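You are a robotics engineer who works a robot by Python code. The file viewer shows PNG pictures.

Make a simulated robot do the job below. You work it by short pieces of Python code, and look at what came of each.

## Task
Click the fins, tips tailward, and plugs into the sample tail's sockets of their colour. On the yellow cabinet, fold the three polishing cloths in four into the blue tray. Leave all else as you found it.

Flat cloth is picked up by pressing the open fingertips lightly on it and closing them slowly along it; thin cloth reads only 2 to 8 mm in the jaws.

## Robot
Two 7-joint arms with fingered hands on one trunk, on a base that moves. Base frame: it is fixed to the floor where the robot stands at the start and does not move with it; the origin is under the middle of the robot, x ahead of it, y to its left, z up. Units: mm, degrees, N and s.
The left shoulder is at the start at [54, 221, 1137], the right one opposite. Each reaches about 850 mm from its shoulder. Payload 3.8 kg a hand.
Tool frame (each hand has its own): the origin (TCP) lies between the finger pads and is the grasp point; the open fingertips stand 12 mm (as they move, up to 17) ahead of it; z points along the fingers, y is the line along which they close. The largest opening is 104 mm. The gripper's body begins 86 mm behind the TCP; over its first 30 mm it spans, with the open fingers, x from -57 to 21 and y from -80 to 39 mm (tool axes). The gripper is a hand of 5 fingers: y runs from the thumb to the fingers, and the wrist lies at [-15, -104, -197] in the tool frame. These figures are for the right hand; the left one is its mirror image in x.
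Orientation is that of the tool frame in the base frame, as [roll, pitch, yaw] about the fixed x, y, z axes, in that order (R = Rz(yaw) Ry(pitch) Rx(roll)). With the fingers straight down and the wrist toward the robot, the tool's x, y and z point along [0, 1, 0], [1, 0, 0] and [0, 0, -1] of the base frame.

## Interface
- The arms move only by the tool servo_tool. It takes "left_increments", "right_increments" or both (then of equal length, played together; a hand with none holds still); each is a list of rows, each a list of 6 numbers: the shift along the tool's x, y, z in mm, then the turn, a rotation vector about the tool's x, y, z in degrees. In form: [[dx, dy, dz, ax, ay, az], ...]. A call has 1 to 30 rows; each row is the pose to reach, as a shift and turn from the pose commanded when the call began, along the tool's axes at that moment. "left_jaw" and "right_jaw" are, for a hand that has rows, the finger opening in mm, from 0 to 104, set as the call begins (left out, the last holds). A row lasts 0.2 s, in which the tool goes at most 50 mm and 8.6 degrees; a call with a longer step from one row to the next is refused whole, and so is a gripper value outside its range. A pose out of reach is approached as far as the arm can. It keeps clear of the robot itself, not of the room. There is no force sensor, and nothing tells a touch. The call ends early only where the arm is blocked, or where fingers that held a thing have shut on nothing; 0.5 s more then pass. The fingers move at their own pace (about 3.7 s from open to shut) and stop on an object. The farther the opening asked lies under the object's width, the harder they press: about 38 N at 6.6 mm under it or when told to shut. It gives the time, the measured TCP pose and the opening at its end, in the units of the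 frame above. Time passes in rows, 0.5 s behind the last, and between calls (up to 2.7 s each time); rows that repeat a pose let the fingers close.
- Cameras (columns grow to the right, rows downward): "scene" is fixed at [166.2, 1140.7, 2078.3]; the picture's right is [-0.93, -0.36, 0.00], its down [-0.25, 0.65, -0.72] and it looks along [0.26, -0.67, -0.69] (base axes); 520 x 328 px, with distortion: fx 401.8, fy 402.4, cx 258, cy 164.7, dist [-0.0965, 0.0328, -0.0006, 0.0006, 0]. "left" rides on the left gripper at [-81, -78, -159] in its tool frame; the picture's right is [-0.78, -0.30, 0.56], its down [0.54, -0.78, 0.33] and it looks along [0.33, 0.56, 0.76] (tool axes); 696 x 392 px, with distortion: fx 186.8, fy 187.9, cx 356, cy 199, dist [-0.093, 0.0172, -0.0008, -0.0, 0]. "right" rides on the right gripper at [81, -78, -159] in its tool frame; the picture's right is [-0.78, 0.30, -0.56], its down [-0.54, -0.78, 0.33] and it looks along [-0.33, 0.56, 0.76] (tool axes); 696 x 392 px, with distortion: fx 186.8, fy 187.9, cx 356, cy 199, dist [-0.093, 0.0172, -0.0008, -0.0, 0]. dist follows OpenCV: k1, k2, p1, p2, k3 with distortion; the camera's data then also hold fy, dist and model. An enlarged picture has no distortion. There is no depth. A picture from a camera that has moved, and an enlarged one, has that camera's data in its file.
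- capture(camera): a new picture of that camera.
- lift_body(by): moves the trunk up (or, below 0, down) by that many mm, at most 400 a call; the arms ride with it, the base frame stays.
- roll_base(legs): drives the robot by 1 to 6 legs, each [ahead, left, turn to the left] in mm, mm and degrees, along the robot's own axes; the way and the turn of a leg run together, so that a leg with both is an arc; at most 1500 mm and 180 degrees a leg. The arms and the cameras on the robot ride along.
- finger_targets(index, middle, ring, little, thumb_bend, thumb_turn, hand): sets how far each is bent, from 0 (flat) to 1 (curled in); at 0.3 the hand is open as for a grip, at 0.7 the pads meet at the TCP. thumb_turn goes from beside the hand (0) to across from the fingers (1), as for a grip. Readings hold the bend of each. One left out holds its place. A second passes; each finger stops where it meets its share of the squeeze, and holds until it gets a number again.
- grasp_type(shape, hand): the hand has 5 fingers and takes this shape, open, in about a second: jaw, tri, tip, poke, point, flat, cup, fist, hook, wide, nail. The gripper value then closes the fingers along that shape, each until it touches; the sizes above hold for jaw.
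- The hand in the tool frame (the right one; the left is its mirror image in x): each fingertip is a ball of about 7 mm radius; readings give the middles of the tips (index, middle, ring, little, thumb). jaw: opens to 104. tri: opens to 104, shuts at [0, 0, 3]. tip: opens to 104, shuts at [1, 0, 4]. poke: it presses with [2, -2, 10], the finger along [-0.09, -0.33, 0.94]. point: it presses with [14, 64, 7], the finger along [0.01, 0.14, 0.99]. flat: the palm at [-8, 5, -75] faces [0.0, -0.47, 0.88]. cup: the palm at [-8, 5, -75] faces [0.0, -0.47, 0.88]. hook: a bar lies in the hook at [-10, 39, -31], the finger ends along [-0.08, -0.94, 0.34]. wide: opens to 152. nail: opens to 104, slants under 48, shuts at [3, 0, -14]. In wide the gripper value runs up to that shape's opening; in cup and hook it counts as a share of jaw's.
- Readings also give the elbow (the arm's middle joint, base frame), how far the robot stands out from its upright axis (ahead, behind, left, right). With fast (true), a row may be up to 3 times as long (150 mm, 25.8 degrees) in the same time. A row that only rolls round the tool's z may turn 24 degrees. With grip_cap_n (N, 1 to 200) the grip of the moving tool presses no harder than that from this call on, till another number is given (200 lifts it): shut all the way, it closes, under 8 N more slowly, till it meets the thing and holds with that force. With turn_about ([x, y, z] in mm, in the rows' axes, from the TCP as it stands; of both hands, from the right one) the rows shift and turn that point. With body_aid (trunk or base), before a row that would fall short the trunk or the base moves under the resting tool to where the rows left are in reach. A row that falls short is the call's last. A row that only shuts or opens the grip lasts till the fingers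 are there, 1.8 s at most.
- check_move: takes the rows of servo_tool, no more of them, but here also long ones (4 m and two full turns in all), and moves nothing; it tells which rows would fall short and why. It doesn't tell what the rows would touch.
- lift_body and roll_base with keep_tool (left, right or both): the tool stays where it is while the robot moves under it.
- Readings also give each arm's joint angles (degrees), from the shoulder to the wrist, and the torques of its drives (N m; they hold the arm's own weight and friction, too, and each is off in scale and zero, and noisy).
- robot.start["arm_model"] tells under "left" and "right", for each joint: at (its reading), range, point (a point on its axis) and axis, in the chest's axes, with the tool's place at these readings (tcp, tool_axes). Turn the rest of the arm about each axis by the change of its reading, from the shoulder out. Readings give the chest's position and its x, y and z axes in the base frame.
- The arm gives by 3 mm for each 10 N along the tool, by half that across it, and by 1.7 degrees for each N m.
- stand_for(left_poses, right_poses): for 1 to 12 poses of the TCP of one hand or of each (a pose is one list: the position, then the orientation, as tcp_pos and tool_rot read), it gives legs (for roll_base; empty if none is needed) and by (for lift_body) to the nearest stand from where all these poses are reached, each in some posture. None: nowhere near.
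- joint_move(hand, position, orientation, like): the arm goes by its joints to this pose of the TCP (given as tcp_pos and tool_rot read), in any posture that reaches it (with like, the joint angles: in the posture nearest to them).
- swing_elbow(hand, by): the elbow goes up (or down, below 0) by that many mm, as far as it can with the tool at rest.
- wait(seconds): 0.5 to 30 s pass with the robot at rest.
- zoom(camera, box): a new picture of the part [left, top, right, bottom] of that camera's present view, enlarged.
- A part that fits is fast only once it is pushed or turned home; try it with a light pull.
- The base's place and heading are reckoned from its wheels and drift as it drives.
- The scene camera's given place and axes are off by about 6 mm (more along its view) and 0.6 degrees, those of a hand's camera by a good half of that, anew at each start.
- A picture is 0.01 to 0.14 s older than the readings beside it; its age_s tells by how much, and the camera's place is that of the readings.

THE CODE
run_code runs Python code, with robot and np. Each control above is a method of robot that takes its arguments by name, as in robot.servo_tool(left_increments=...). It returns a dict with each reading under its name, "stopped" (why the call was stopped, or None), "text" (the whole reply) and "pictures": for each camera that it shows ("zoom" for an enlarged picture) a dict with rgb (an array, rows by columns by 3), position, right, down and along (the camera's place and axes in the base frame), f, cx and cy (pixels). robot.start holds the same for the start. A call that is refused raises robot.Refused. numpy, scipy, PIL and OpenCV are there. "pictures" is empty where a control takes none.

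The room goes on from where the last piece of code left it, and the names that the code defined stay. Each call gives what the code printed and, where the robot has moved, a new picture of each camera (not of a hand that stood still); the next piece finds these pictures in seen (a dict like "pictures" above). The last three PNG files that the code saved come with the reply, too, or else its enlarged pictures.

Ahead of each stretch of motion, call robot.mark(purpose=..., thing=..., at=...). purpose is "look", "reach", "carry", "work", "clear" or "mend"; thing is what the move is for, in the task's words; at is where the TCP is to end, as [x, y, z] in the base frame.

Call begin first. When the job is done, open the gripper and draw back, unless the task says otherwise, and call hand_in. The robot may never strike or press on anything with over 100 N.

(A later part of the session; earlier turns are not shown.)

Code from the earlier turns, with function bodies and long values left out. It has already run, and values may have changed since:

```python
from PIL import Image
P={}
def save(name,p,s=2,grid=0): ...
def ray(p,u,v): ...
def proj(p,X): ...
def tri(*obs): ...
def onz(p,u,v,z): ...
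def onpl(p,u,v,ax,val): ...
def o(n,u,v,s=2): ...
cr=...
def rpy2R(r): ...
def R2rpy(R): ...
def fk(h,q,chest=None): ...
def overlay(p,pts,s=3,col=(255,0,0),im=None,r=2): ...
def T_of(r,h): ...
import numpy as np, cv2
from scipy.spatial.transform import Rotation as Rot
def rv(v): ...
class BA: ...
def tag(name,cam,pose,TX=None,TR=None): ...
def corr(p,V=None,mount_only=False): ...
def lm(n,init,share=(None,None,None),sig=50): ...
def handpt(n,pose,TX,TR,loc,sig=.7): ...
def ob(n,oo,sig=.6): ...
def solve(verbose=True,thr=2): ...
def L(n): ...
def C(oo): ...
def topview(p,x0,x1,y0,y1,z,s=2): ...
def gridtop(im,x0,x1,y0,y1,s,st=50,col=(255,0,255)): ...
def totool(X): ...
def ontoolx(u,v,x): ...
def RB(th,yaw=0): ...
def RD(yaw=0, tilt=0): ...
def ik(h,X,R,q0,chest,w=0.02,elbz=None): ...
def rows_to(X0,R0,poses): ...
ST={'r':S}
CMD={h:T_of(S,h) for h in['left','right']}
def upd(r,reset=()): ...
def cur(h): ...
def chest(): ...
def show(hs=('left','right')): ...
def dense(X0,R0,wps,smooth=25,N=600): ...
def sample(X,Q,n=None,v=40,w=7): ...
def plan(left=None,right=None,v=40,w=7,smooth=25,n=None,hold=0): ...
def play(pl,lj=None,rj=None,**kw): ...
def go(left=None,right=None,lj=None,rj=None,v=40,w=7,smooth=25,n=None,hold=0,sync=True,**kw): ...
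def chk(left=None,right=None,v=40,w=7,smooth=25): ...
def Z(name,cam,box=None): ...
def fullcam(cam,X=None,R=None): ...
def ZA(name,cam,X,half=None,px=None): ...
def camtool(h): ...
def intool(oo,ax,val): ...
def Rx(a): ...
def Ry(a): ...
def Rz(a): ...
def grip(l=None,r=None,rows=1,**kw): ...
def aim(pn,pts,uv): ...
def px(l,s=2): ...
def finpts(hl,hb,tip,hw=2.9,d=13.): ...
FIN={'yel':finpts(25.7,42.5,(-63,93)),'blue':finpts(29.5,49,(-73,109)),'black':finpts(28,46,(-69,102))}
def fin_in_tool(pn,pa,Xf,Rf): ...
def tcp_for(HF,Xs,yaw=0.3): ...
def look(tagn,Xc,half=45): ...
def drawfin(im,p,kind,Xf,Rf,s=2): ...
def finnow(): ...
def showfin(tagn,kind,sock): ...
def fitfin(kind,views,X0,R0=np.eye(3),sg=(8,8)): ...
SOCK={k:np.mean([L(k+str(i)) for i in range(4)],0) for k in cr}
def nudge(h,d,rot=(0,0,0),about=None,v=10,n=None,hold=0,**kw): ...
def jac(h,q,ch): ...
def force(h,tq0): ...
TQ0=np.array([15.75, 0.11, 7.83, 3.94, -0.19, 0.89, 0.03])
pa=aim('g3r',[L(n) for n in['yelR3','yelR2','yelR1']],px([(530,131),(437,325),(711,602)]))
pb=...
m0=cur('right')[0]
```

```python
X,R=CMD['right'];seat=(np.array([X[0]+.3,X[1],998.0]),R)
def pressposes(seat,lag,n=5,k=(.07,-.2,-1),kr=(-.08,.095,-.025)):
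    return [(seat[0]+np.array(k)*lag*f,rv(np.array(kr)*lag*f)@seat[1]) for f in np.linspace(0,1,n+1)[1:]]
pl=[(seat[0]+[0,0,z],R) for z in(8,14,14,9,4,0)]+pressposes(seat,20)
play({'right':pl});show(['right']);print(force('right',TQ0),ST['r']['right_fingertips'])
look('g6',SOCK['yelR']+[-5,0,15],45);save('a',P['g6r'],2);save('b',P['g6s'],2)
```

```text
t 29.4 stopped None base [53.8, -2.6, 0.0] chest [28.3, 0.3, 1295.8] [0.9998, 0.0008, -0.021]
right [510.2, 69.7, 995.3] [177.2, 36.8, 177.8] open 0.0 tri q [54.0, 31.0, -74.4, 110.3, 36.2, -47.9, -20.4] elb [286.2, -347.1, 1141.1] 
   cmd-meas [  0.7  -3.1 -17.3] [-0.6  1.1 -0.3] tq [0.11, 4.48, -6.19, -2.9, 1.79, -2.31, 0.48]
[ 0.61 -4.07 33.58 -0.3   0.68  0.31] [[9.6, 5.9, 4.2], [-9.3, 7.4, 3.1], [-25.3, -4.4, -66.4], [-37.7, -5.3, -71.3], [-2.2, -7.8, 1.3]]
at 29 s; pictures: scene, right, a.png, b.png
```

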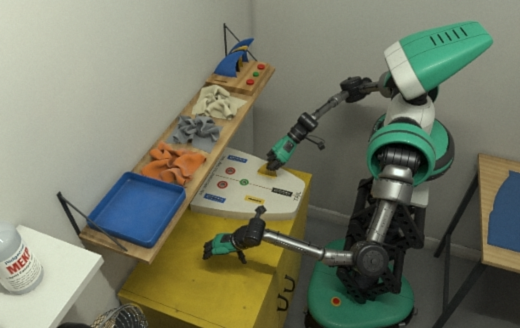

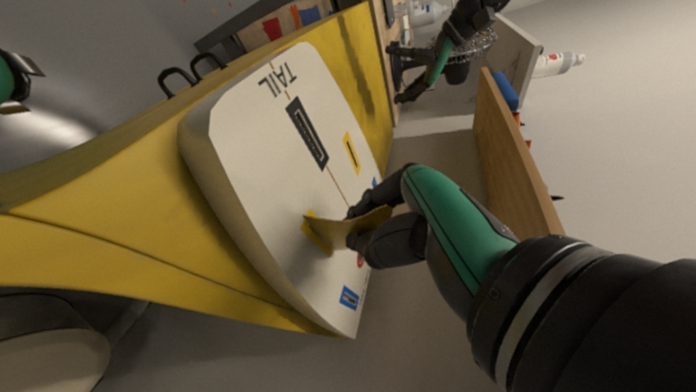

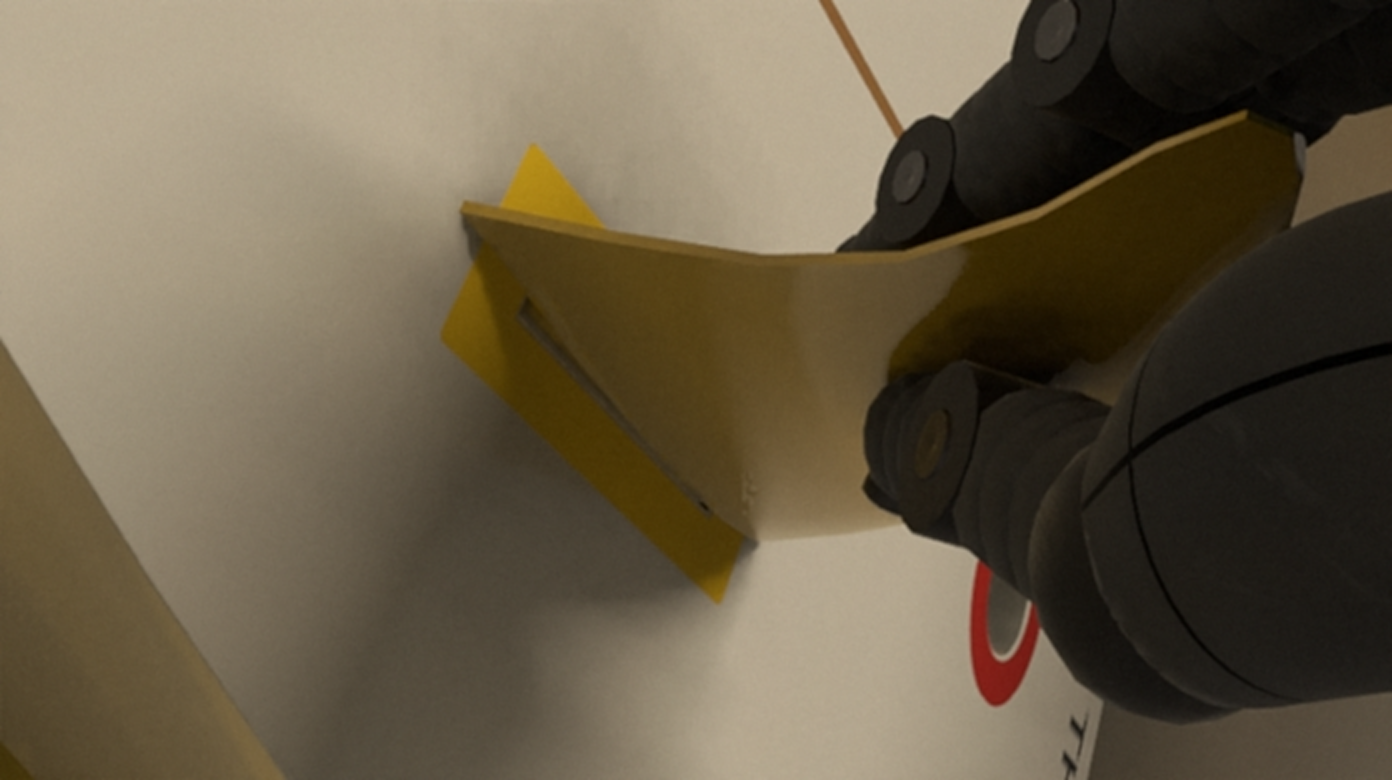

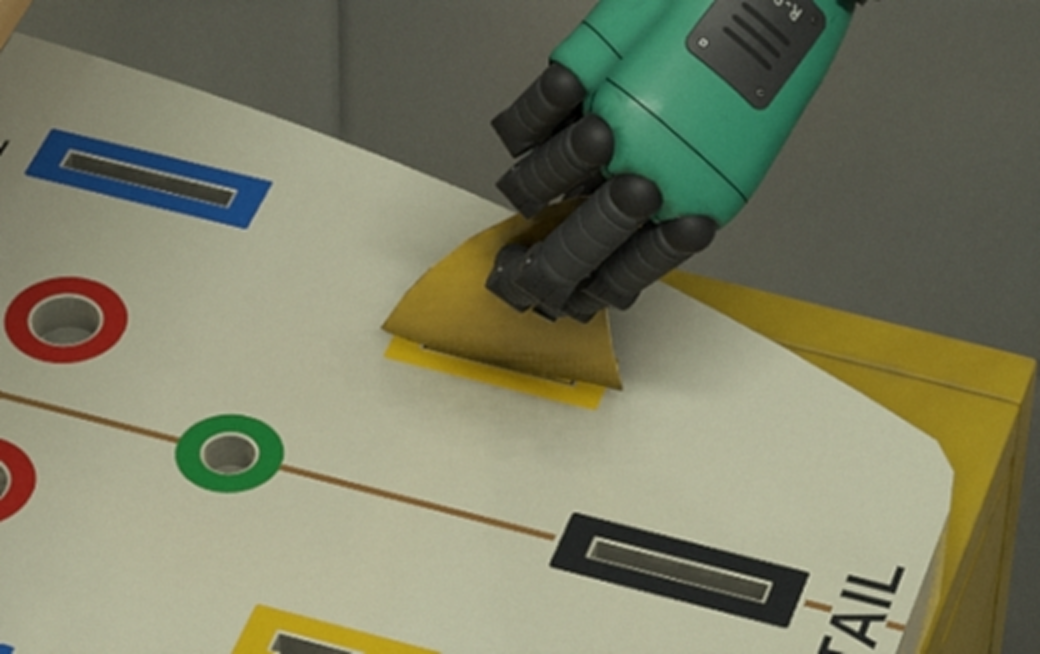

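```python
Xs=np.array([510.9,70.8,996.8]);Rs=rv(np.array([-.4,.3,0]))@seat[1]
go(right=[(Xs+[0,0,2.5],Rs)],n=4,sync=False);show(['right']);print(force('right',TQ0))
look('g7',SOCK['yelR']+[-5,0,15],45);save('a',P['g7r'],2);save('b',P['g7s'],2)
```

```text
t 30.4 stopped None base [53.7, -2.7, 0.0] chest [31.6, 0.4, 1295.3] [0.9997, 0.0006, -0.0239]
right [510.7, 69.5, 997.4] [176.7, 36.8, 177.8] open 0.0 tri q [53.9, 31.5, -74.1, 111.1, 36.3, -47.7, -20.4] elb [284.8, -349.9, 1141.0] 
   cmd-meas [0.2 1.3 1.9] [ 0.2 -0.5 -0.1] tq [18.18, -0.39, 9.05, 4.36, -0.23, 0.73, -0.03]
[ 0.36  1.64 -4.05  0.33 -0.32 -0.06]
at 30 s; pictures: scene, a.png, b.png
```

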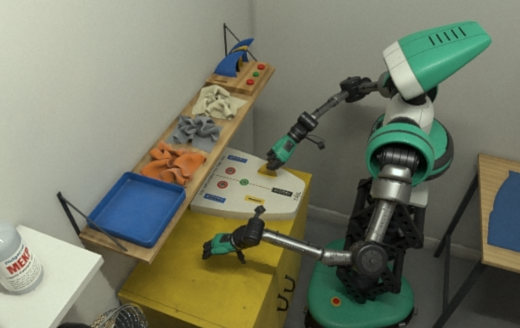

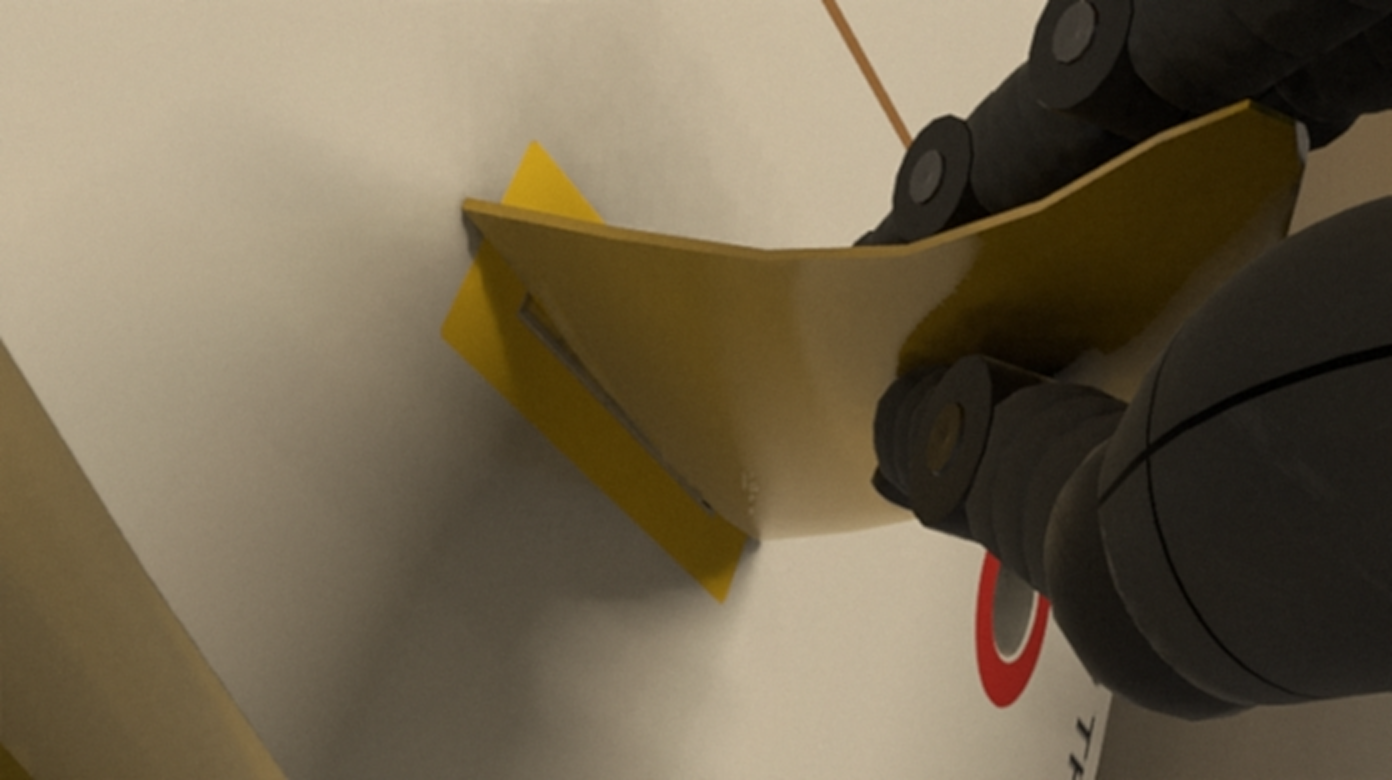

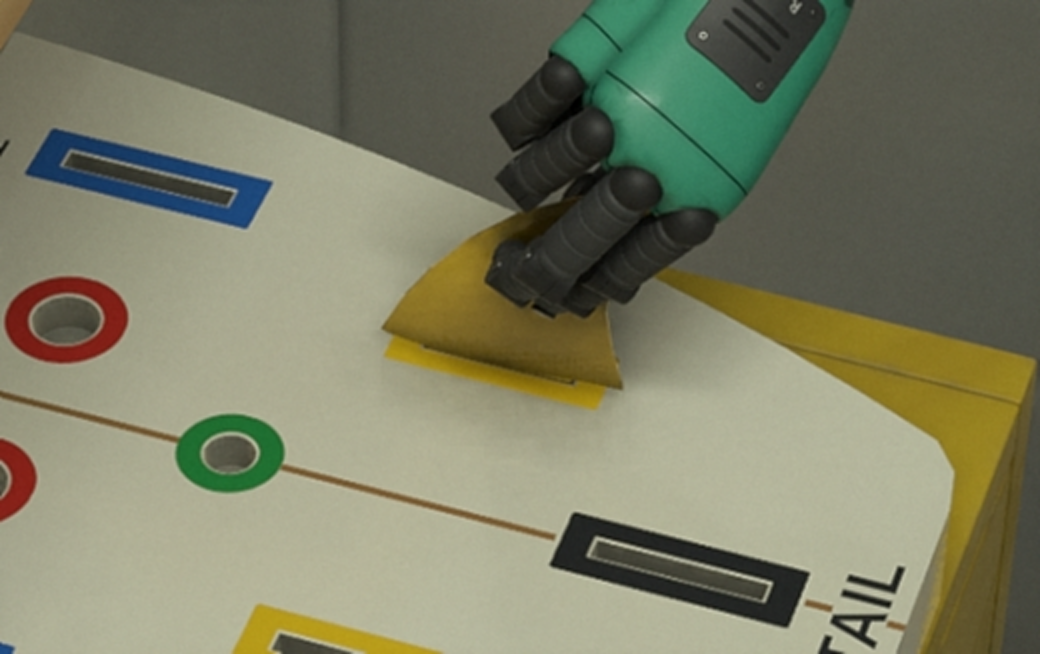

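```python
nudge('right',[0,0,2],n=1);show(['right']);print(force('right',TQ0))
look('g8',SOCK['yelR']+[-5,0,15],45)
Image.fromarray(np.hstack([cv2.resize(P[k]['rgb'][80:320,200:420],None,fx=3,fy=3,interpolation=cv2.INTER_CUBIC) for k in('g7r','g8r')])).save('a.png')
save('b',ZA('k0','scene',[730,-130,1310],90),3)
```

```text
t 31.0 stopped None base [53.7, -2.7, 0.0] chest [31.6, 0.1, 1295.5] [0.9997, 0.0005, -0.0239]
right [510.7, 69.1, 999.3] [176.8, 36.8, 177.8] open 0.0 tri q [54.1, 31.5, -74.1, 111.2, 36.5, -48.0, -20.4] elb [286.1, -350.0, 1141.9] 
   cmd-meas [0.2 1.7 2. ] [ 0.3 -0.5  0. ] tq [19.68, -0.75, 10.37, 5.28, -0.39, 1.18, -0.03]
[ 0.74  1.96 -7.42  0.25 -0.33 -0.07]
at 31 s; pictures: scene, a.png, b.png
```

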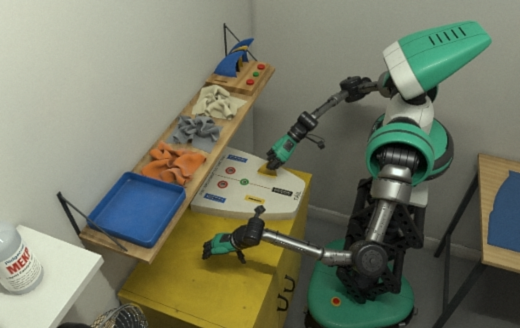

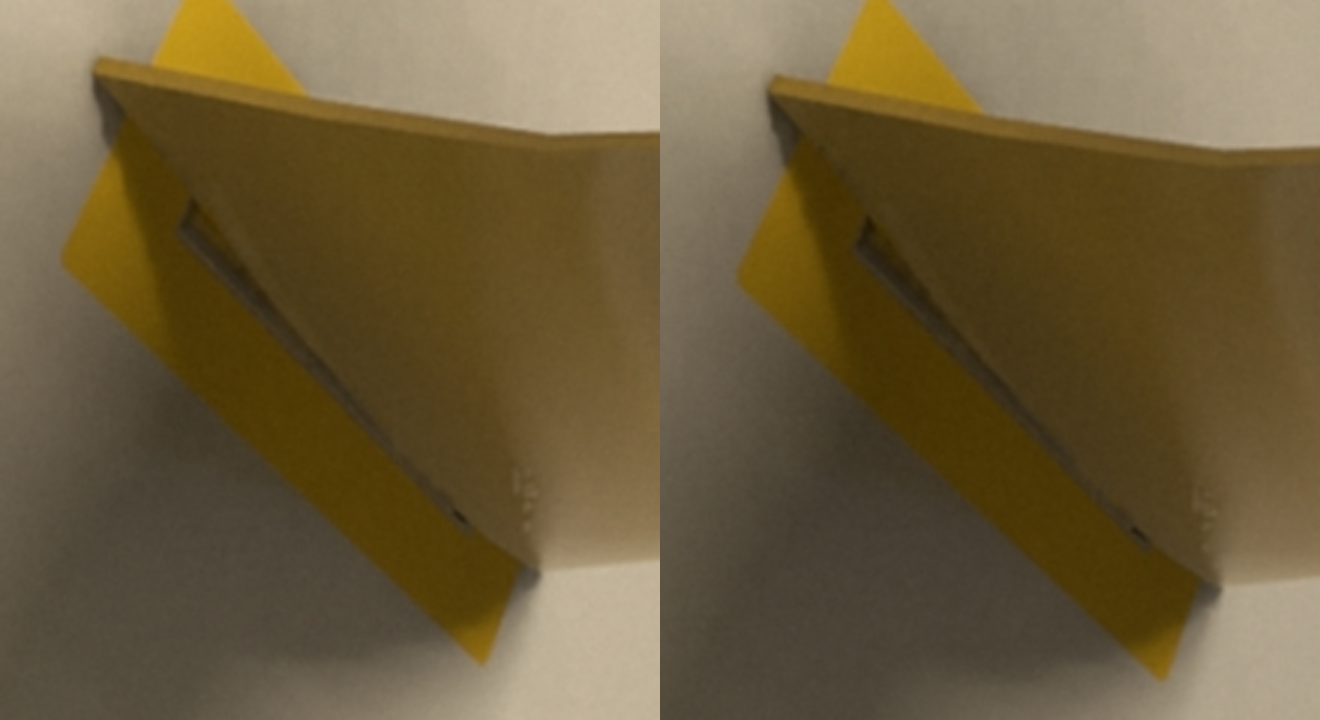

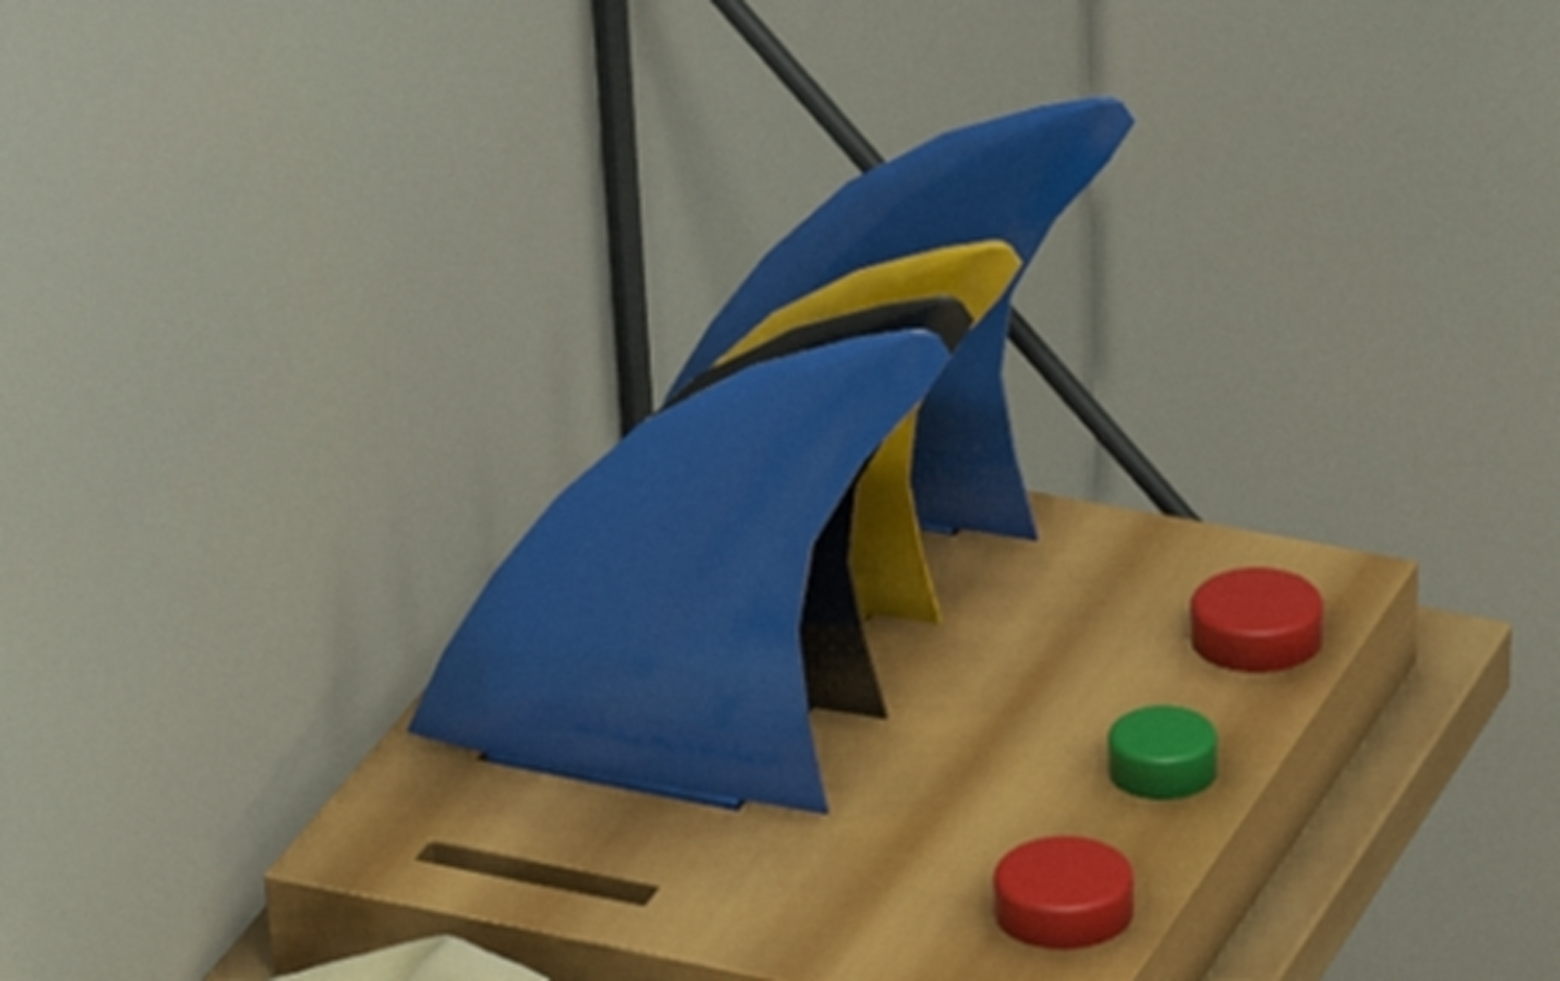

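```python
robot.mark(purpose='clear',thing='yellow fin',at=[455,69,1068])
X,R=CMD['right']
go(right=[X+[0,0,-3]],rj=20,n=1,hold=2,sync=False)
X,R=cur('right')
robot.mark(purpose='reach',thing='blue fin',at=[735,-84,1324])
Rg=Rx(-3)@RB(48);G=np.array([735,-84,1324.]);pre=G-95*Rg[:,2];pre[1]=-104.5
go(right=[(X-95*R[:,2],R),([455,20,1180],R),([530,-70,1370],Rg),([630,-104,1425],Rg),(pre,Rg)],smooth=18)
show(['right'])
save('a',Z('h1r','right',[250,170,420,330]),2)
save('b',ZA('h1s','scene',[520,120,980],150),2)
```

```text
t 36.0 stopped None base [53.7, -2.7, 0.0] chest [31.0, -0.2, 1293.5] [0.9997, 0.0006, -0.0241]
right [670.6, -104.0, 1394.5] [-175.8, 42.1, -177.0] open 20.6 tri q [97.0, 26.4, -48.2, 68.4, 82.7, -81.6, -65.2] elb [338.9, -331.1, 1338.9] 
   cmd-meas [ 0.8 -0.5  0. ] [ 0.1  0.2 -0.2] tq [21.11, 0.65, 6.25, 2.17, 0.2, 0.9, 0.12]
at 36 s; pictures: scene, right, a.png, b.png
```

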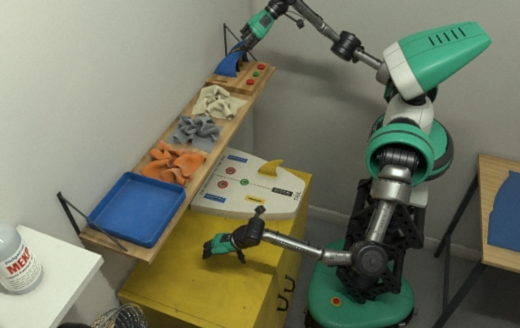

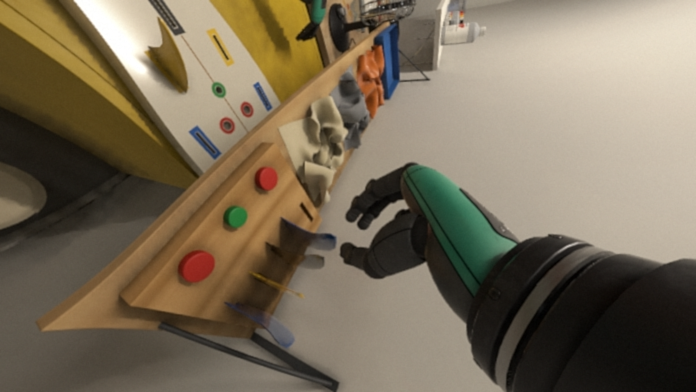

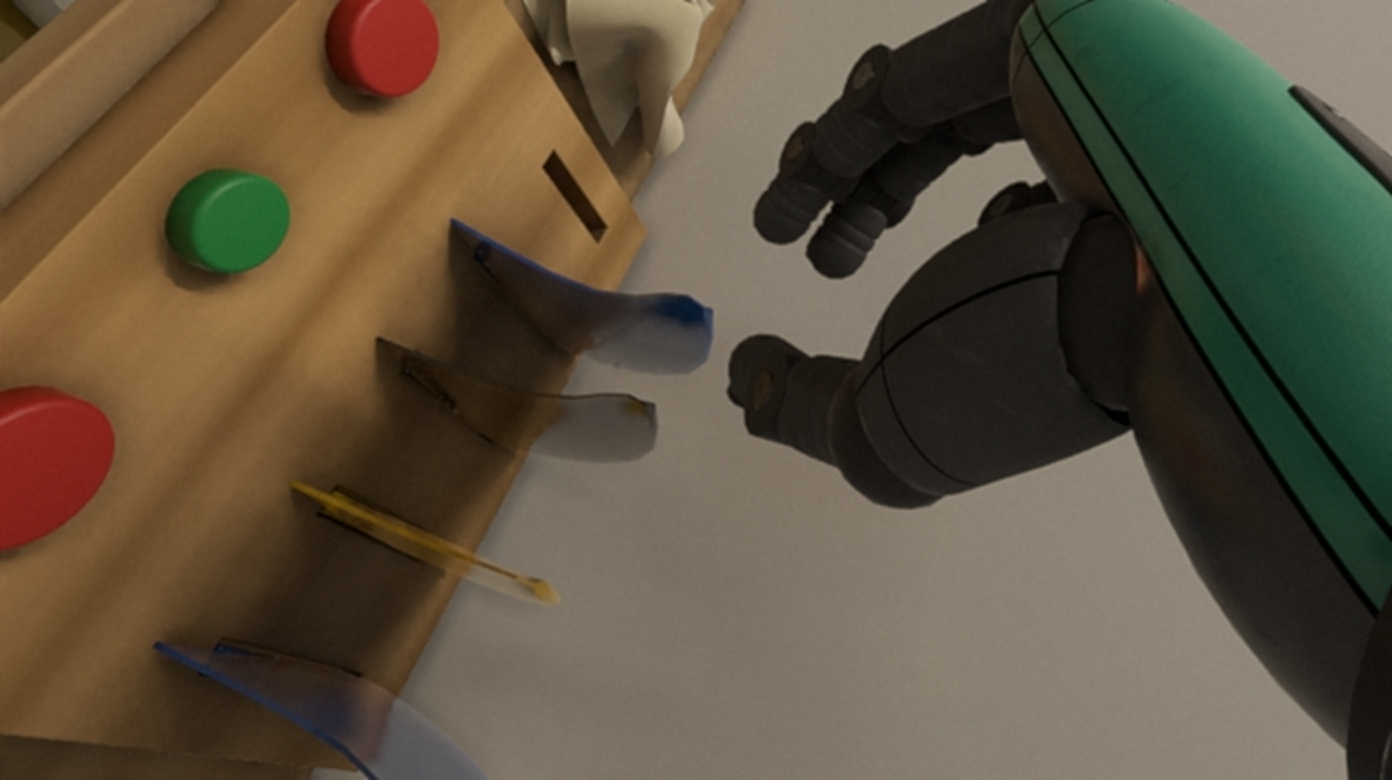

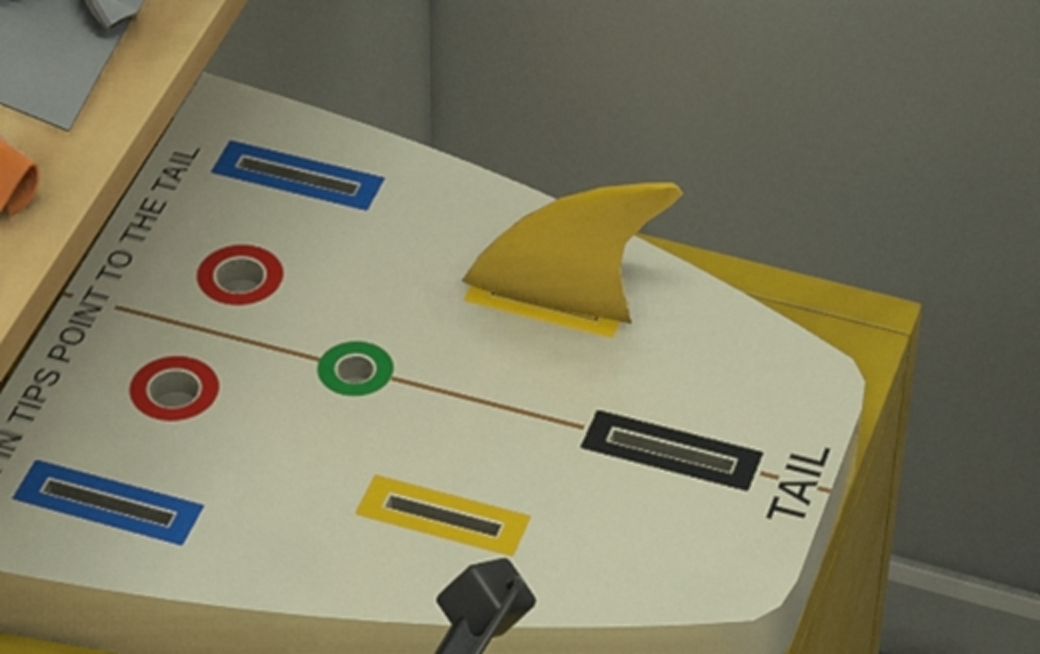

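```python
def told(pn): return corr(pn,mount_only=True)
p=told('h1r')
for n,q,x in[('b tip lo',(692,296),682.5),('b tip hi',(711,312),688),('k tip lo',(632,396),686.5),('k tip hi',(655,404),692),('b1r',(454,218),706),('kr',(378,338),708.5),('y2r',(292,485),713),('b2r',(155,645),705.5)]: print(n,onpl(p,*px(q),0,x))
X,R=cur('right');print(np.array(ST['r']['right_fingertips'])@R.T+X)
```

```text
b tip lo [ 682.5 -106.4 1364.9]
b tip hi [ 688.  -107.  1368.6]
k tip lo [ 686.5 -132.3 1359.8]
k tip hi [ 692.  -131.  1363.3]
b1r [ 706.   -91.5 1262.5]
kr [ 708.5 -132.9 1262.2]
y2r [ 713.  -175.3 1262.1]
b2r [ 705.5 -216.5 1261.5]
[[ 667.28  -87.81 1384.85]
 [ 679.52  -86.76 1396.17]
 [ 650.68 -107.5  1452.82]
 [ 655.88 -109.73 1464.95]
 [ 673.32 -121.67 1393.56]]
at 36 s; pictures: none, as the robot has not moved
```

```python
G=np.array([735,-85.5,1324.]);w1=G-68*Rg[:,2];w1[1]=-102
go(right=[(w1,Rg),(G,Rg)],v=16,smooth=6)
save('a',Z('h2r','right',[250,170,420,330]),2)
grip(r=0);show(['right']);print(ST['r']['right_fingertips'])
save('b',Z('h3r','right',[250,170,420,330]),2)
X,R=cur('right');save('c',ZA('h3s','scene',X-10*R[:,2],110),2)
```

```text
t 40.4 stopped None base [53.7, -2.7, 0.0] chest [30.9, -0.3, 1293.5] [0.9997, 0.0006, -0.0241]
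right [734.6, -85.9, 1324.0] [-175.8, 42.1, -177.5] open 0.0 tri q [92.6, 19.3, -50.3, 55.6, 79.4, -73.2, -73.9] elb [354.1, -296.0, 1317.9] 
   cmd-meas [ 0.4  0.4 -0. ] [0.1 0.2 0.3] tq [23.44, 0.68, 5.89, 2.91, 0.47, 0.81, 0.07]
[[8.1, 6.6, 3.3], [-8.7, 5.6, 4.8], [-25.0, -6.9, -60.8], [-36.7, -8.5, -65.9], [0.1, -8.2, 2.7]]
at 40 s; pictures: scene, right, a.png, b.png, c.png
```

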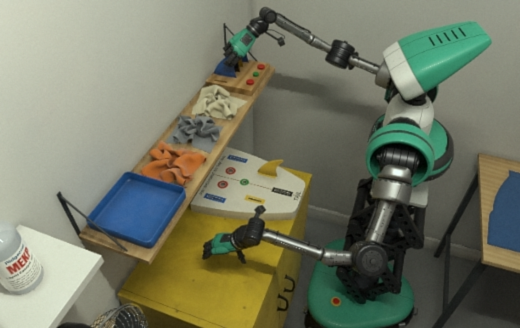

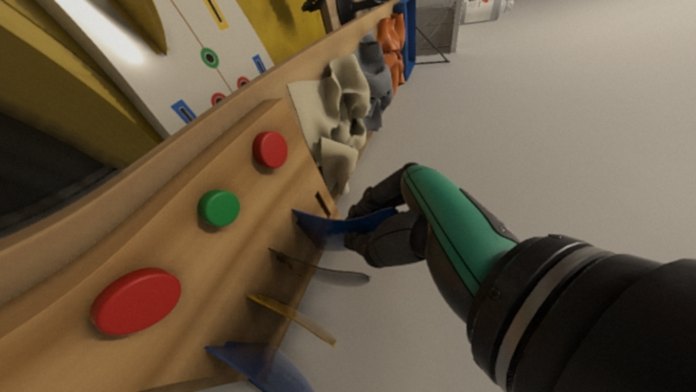

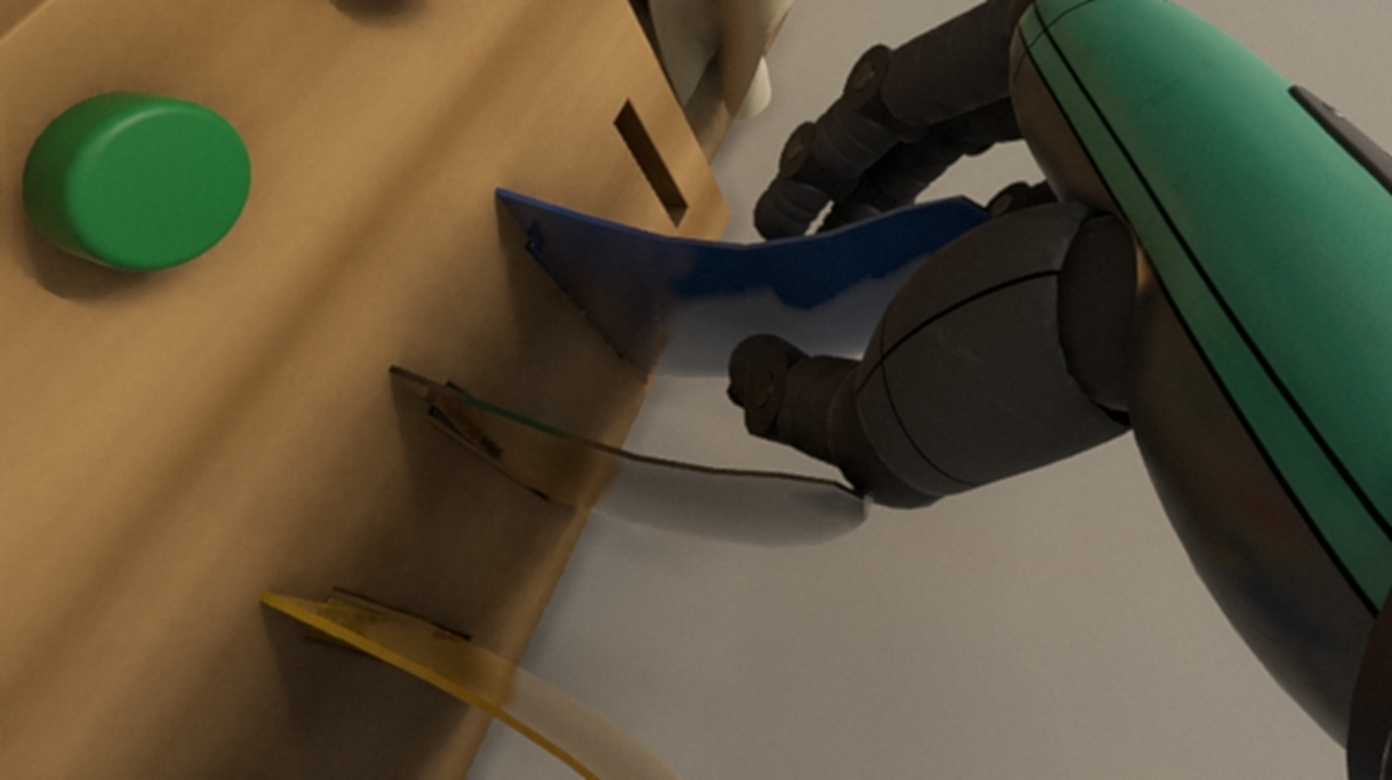

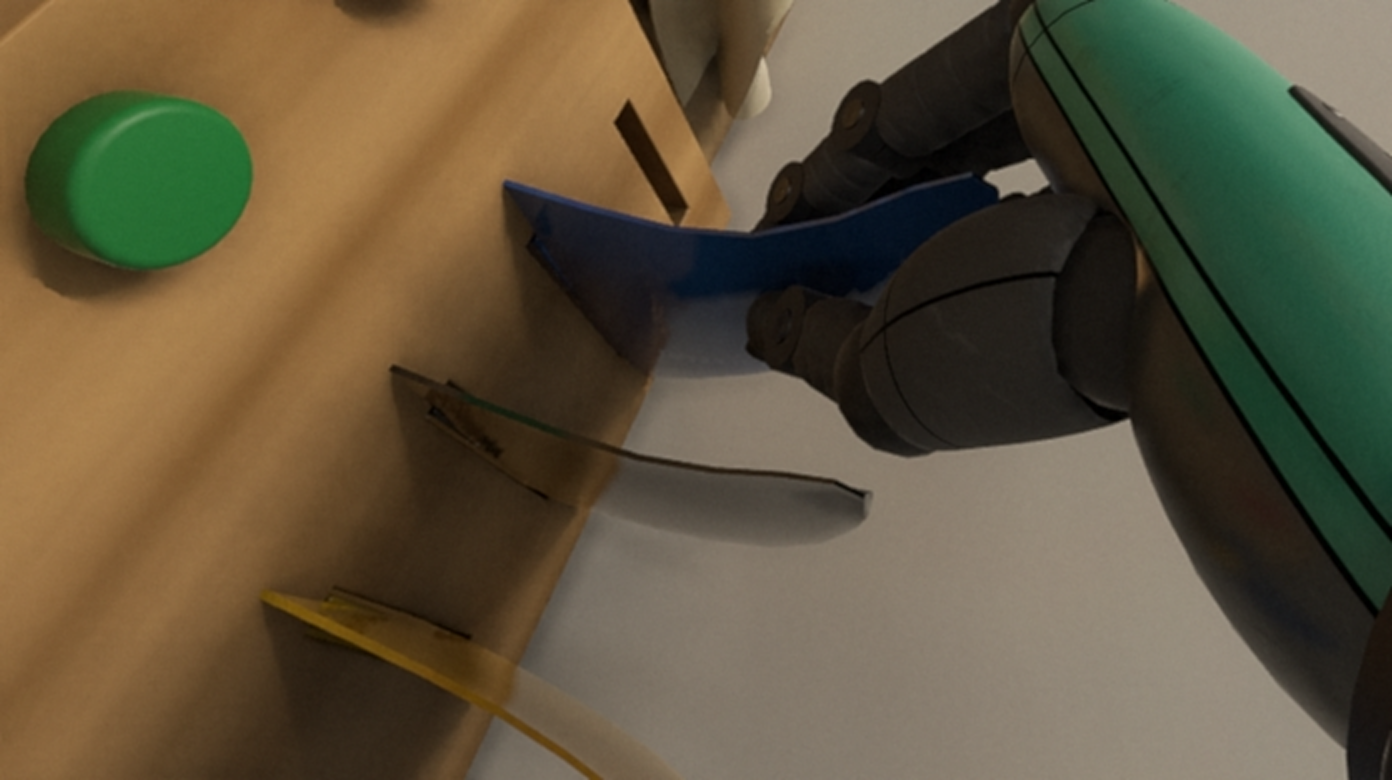

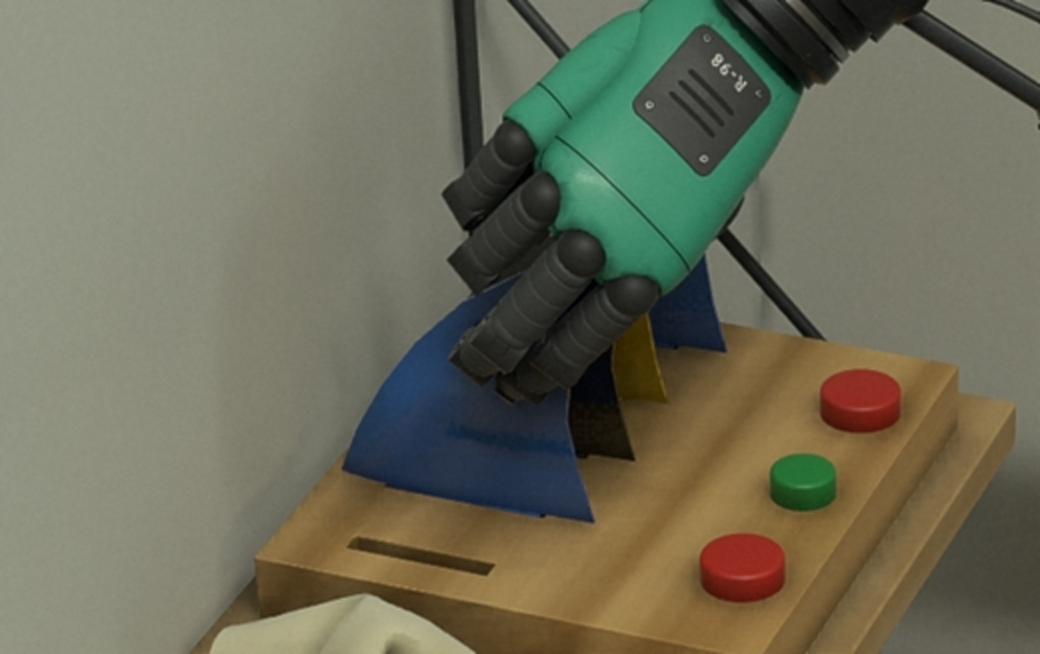

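```python
FIN['blue']=finpts(29.5,49.3,(-73.5,106),2.8)
p=told('h3r');a=onpl(p,*px((505,183)),0,706);b=onpl(p,*px((972,175)),0,682.5);print(a,b)
def guess_HF(trail,tip,kind,ybase):
    m=FIN[kind];yaw=np.degrees((ybase-trail[1])/-m['trail'][0]);lean=-np.degrees((tip[1]-ybase-np.radians(yaw)*m['tip'][0])/m['tip'][2]);print('yaw,lean',yaw,lean)
    Rf=Rx(lean)@Rz(yaw);Xf=trail-Rf@np.array(m['trail']);X,R=cur('right');return R.T@(Xf-X),R.T@Rf
HF=guess_HF(a,b,'blue',-90.8);print(HF[0])
Xt,Rt=tcp_for(HF,SOCK['blueL']+[1.5,0,13+16],0);print(Xt,R2rpy(Rt))
X,R=cur('right')
wp=[(X+[0,3,35],R),([690,-78,1375],R),([545,-50,1360],R),([490,80,1200],Rt),([540,235,1075],Rt),([610,254,1043],Rt),(Xt,Rt)]
CMD['right']=cur('right');chk(right=wp,smooth=15)
```

```text
[ 706.   -90.1 1261.8] [ 682.5  -82.6 1365.1]
yaw,lean -0.8135303379139511 -3.8682161525528285
[26.49 -1.4  60.1 ]
[ 648.45  256.84 1038.74] [178.98  42.15 179.81]
21 rows: every row is in reach
at 40 s; pictures: scene
```

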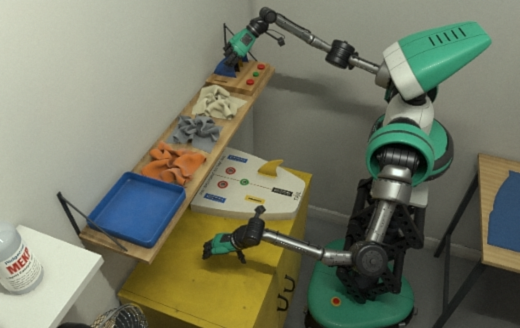

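```python
def carry(h,pre,wp,**kw):
    c0=CMD[h];CMD[h]=pre[-1];pl=plan(**{h:wp},**{k:v for k,v in kw.items() if k in('v','w','smooth')});CMD[h]=c0
    return play({h:pre+pl[h]},**{k:v for k,v in kw.items() if k not in('v','w','smooth')})
robot.mark(purpose='carry',thing='blue fin',at=[648,257,1010])
pre=[(X+[0,.07*z,z],R) for z in(6,16,30)]
carry('right',pre,[([700,-78,1378],R),([530,-55,1365],R),([485,80,1200],Rt),([540,235,1075],Rt),([610,254,1043],Rt),(Xt,Rt)],smooth=18)
show(['right'])
look('i1',SOCK['blueL']+[-20,0,38],72);showfin('i1','blue','blueL')
```

```text
t 45.7 stopped None base [53.7, -2.7, 0.0] chest [30.8, 0.0, 1295.4] [0.9997, 0.0006, -0.0234]
right [646.5, 258.0, 1040.3] [178.8, 41.8, 179.7] open 0.0 tri q [75.6, -15.0, -83.2, 44.6, 57.2, -33.8, -37.4] elb [336.1, -116.9, 1223.8] 
   cmd-meas [ 1.9 -1.2 -1.6] [-0.1 -0.4 -0. ] tq [20.72, -2.46, 5.99, 2.29, 0.1, 0.95, 0.02]
at 46 s; pictures: scene, right, a.png, b.png
```

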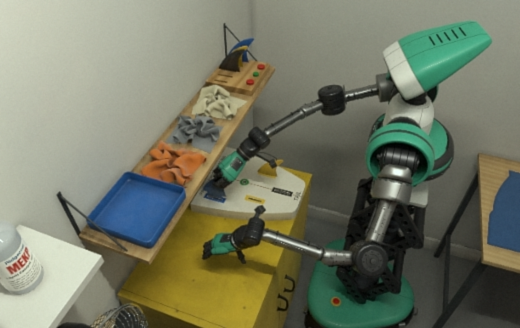

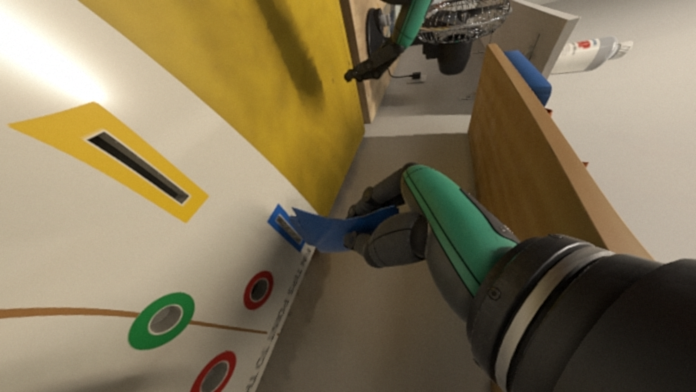

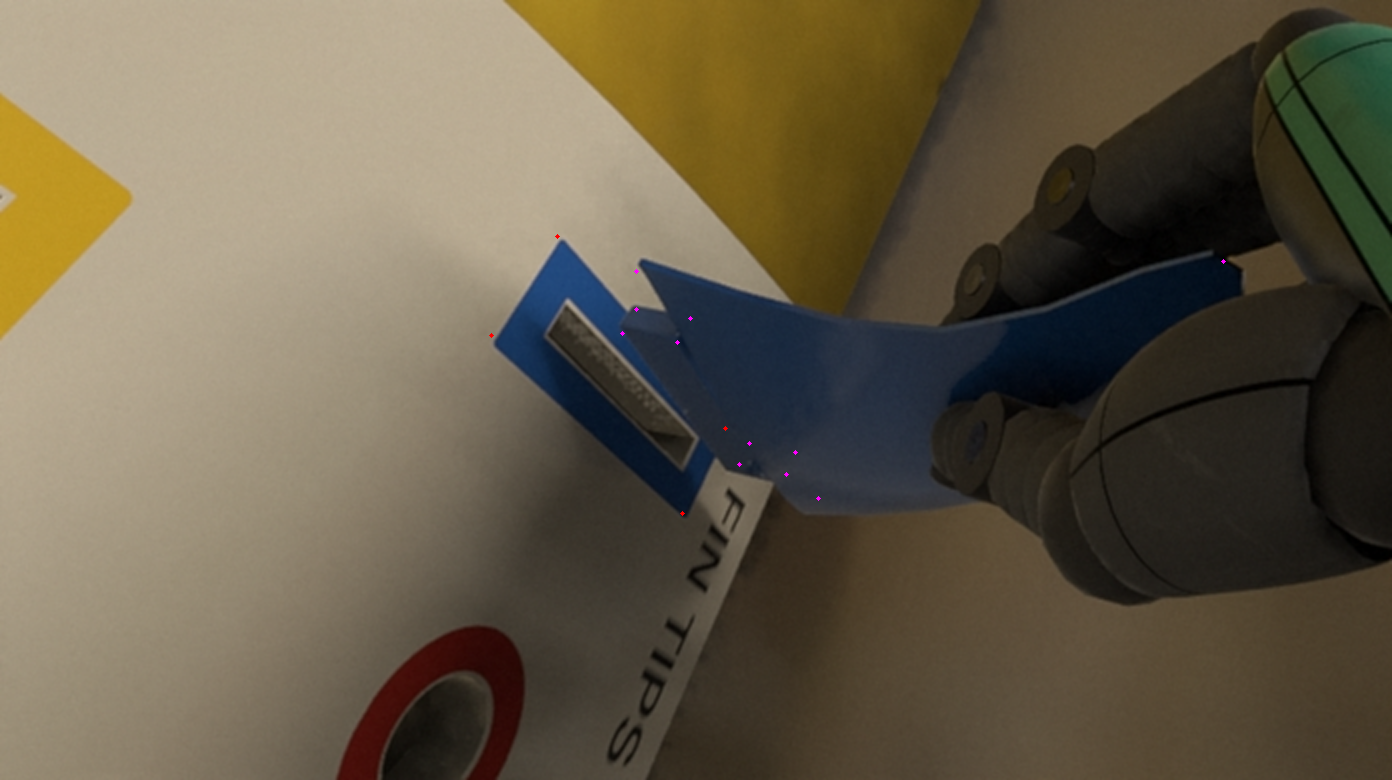

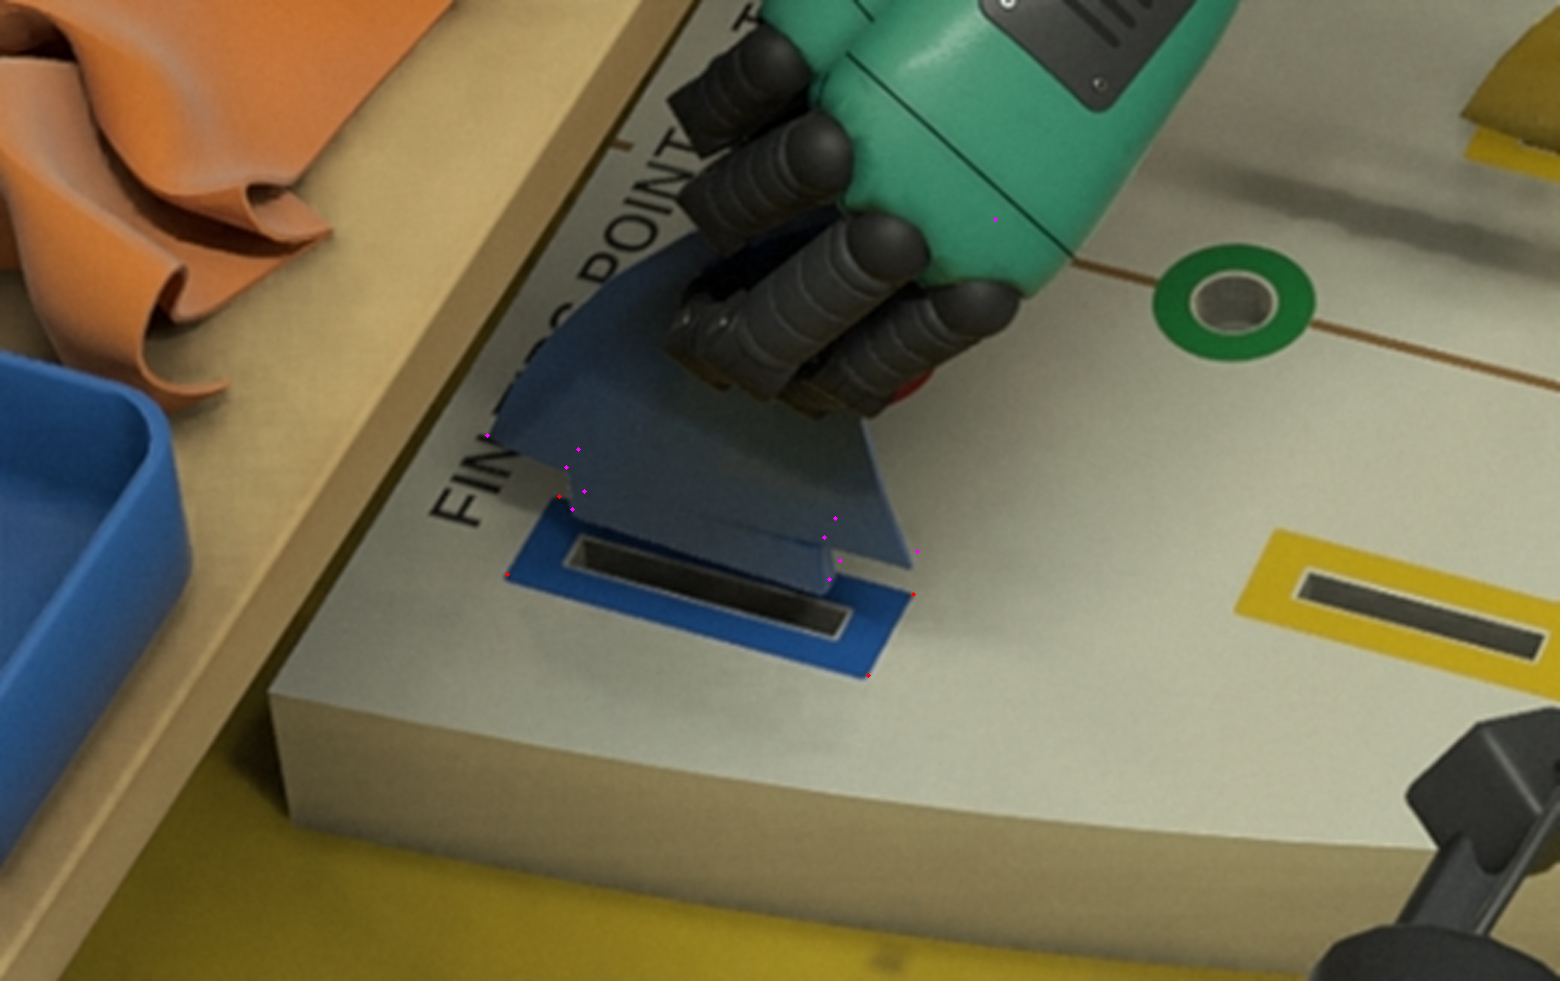

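```python
for k in cr: print(k,[(L(k+str(i))-SOCK[k])[:2].round(1).tolist() for i in range(4)])
HALF={'blue':(41,30.2),'yel':(37.4,26.4),'black':(39.8,28.8)}
def sockpt(sock,kind,name):
    # F=frame corner, S=slot corner; f/r front/rear; L/R
    hx=HALF[kind][0 if name[0]=='F' else 1];hy=12.35 if name[0]=='F' else 3.9
    return SOCK[sock]+np.array([hx if name[1]=='f' else -hx,hy if name[2]=='L' else -hy,0])
def measure(tagn,kind,sock,rs,ss,rf,sf,sr=2,sc=3):
    global HF
    pa=aim(tagn+'r',[sockpt(sock,kind,n) for n in rs],px(list(rs.values()),sr));pb=aim(tagn+'s',[sockpt(sock,kind,n) for n in ss],px(list(ss.values()),sc));print(pa[1:],pb[1:])
    for n in rf:
        if n in sf:
            X_,e=tri((pa[0],*px(rf[n],sr)),(pb[0],*px(sf[n],sc)));print(n,(X_-SOCK[sock]).round(1),e)
    Xf,Rf=fitfin(kind,[(pa[0],rf,sr),(pb[0],sf,sc)],*finnow())
    print('offset',Xf-SOCK[sock],'rot',Rot.from_matrix(Rf).as_rotvec(degrees=True))
    return Xf,Rf
Xf,Rf=measure('i1','blue','blueL',dict(FrL=(562,238),FrR=(494,344),FfR=(686,517),SrL=(567,302),SrR=(547,334),SfR=(682,468),SfL=(696,437)),dict(FfL=(504,578),FfR=(556,497),FrR=(914,594),FrL=(865,680),SfL=(567,565),SfR=(584,537),SrR=(850,610),SrL=(835,638)),
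 dict(rLb=(633,305),rRb=(619,329),rRt=(678,337),fRb=(725,471),fRt=(774,483),trail=(641,261),nose=(805,514),tip=(1212,253)),dict(fLt=(568,470),fLb=(573,514),rLb=(823,594),rLt=(820,550),rRb=(836,574),nose=(490,441),trail=(913,569)))
```

```text
blueL [[41.8, 12.1], [41.3, -12.0], [-41.5, -11.9], [-41.6, 11.9]]
yelL [[37.5, 12.4], [37.0, -12.4], [-37.0, -12.3], [-37.5, 12.3]]
black [[39.8, 12.3], [39.7, -12.6], [-39.6, -12.2], [-39.8, 12.4]]
yelR [[37.4, 12.1], [37.4, -12.5], [-37.5, -12.1], [-37.3, 12.5]]
blueR [[41.4, 11.7], [41.4, -12.5], [-41.3, -12.2], [-41.4, 13.1]]
(array([-0.12, -0.13,  0.28,  1.33,  1.48, -1.62]), np.float64(0.8123210766046896)) (array([ 0.02,  0.03,  0.01,  0.7 , -0.75, -0.81]), np.float64(1.4554096236071814))
rLb [-30.1   5.7  15.2] [0.0, 0.0]
rRb [-30.4  -0.2  15.4] [0.0, 0.0]
trail [-50.5   4.1  29.5] [0.4, 0.4]
nose [49.5 -2.3 25.6] [0.5, 0.5]
fit res [ 0.4  0.1 -0.1 -1.1 -3.1  0.7  2.   1.2  0.6  0.6 -0.9  0.3  0.3 -0.6  3.4  0.3  0.2  1.1  0.9  0.5 -0.1  0.  -1.1  0.6 -0.4  0.9  0.4 -0.6 -0.7
  0. ]
offset [-0.55  0.8  27.61] rot [ 1.02  1.18 -3.59]
at 46 s; pictures: none, as the robot has not moved
```

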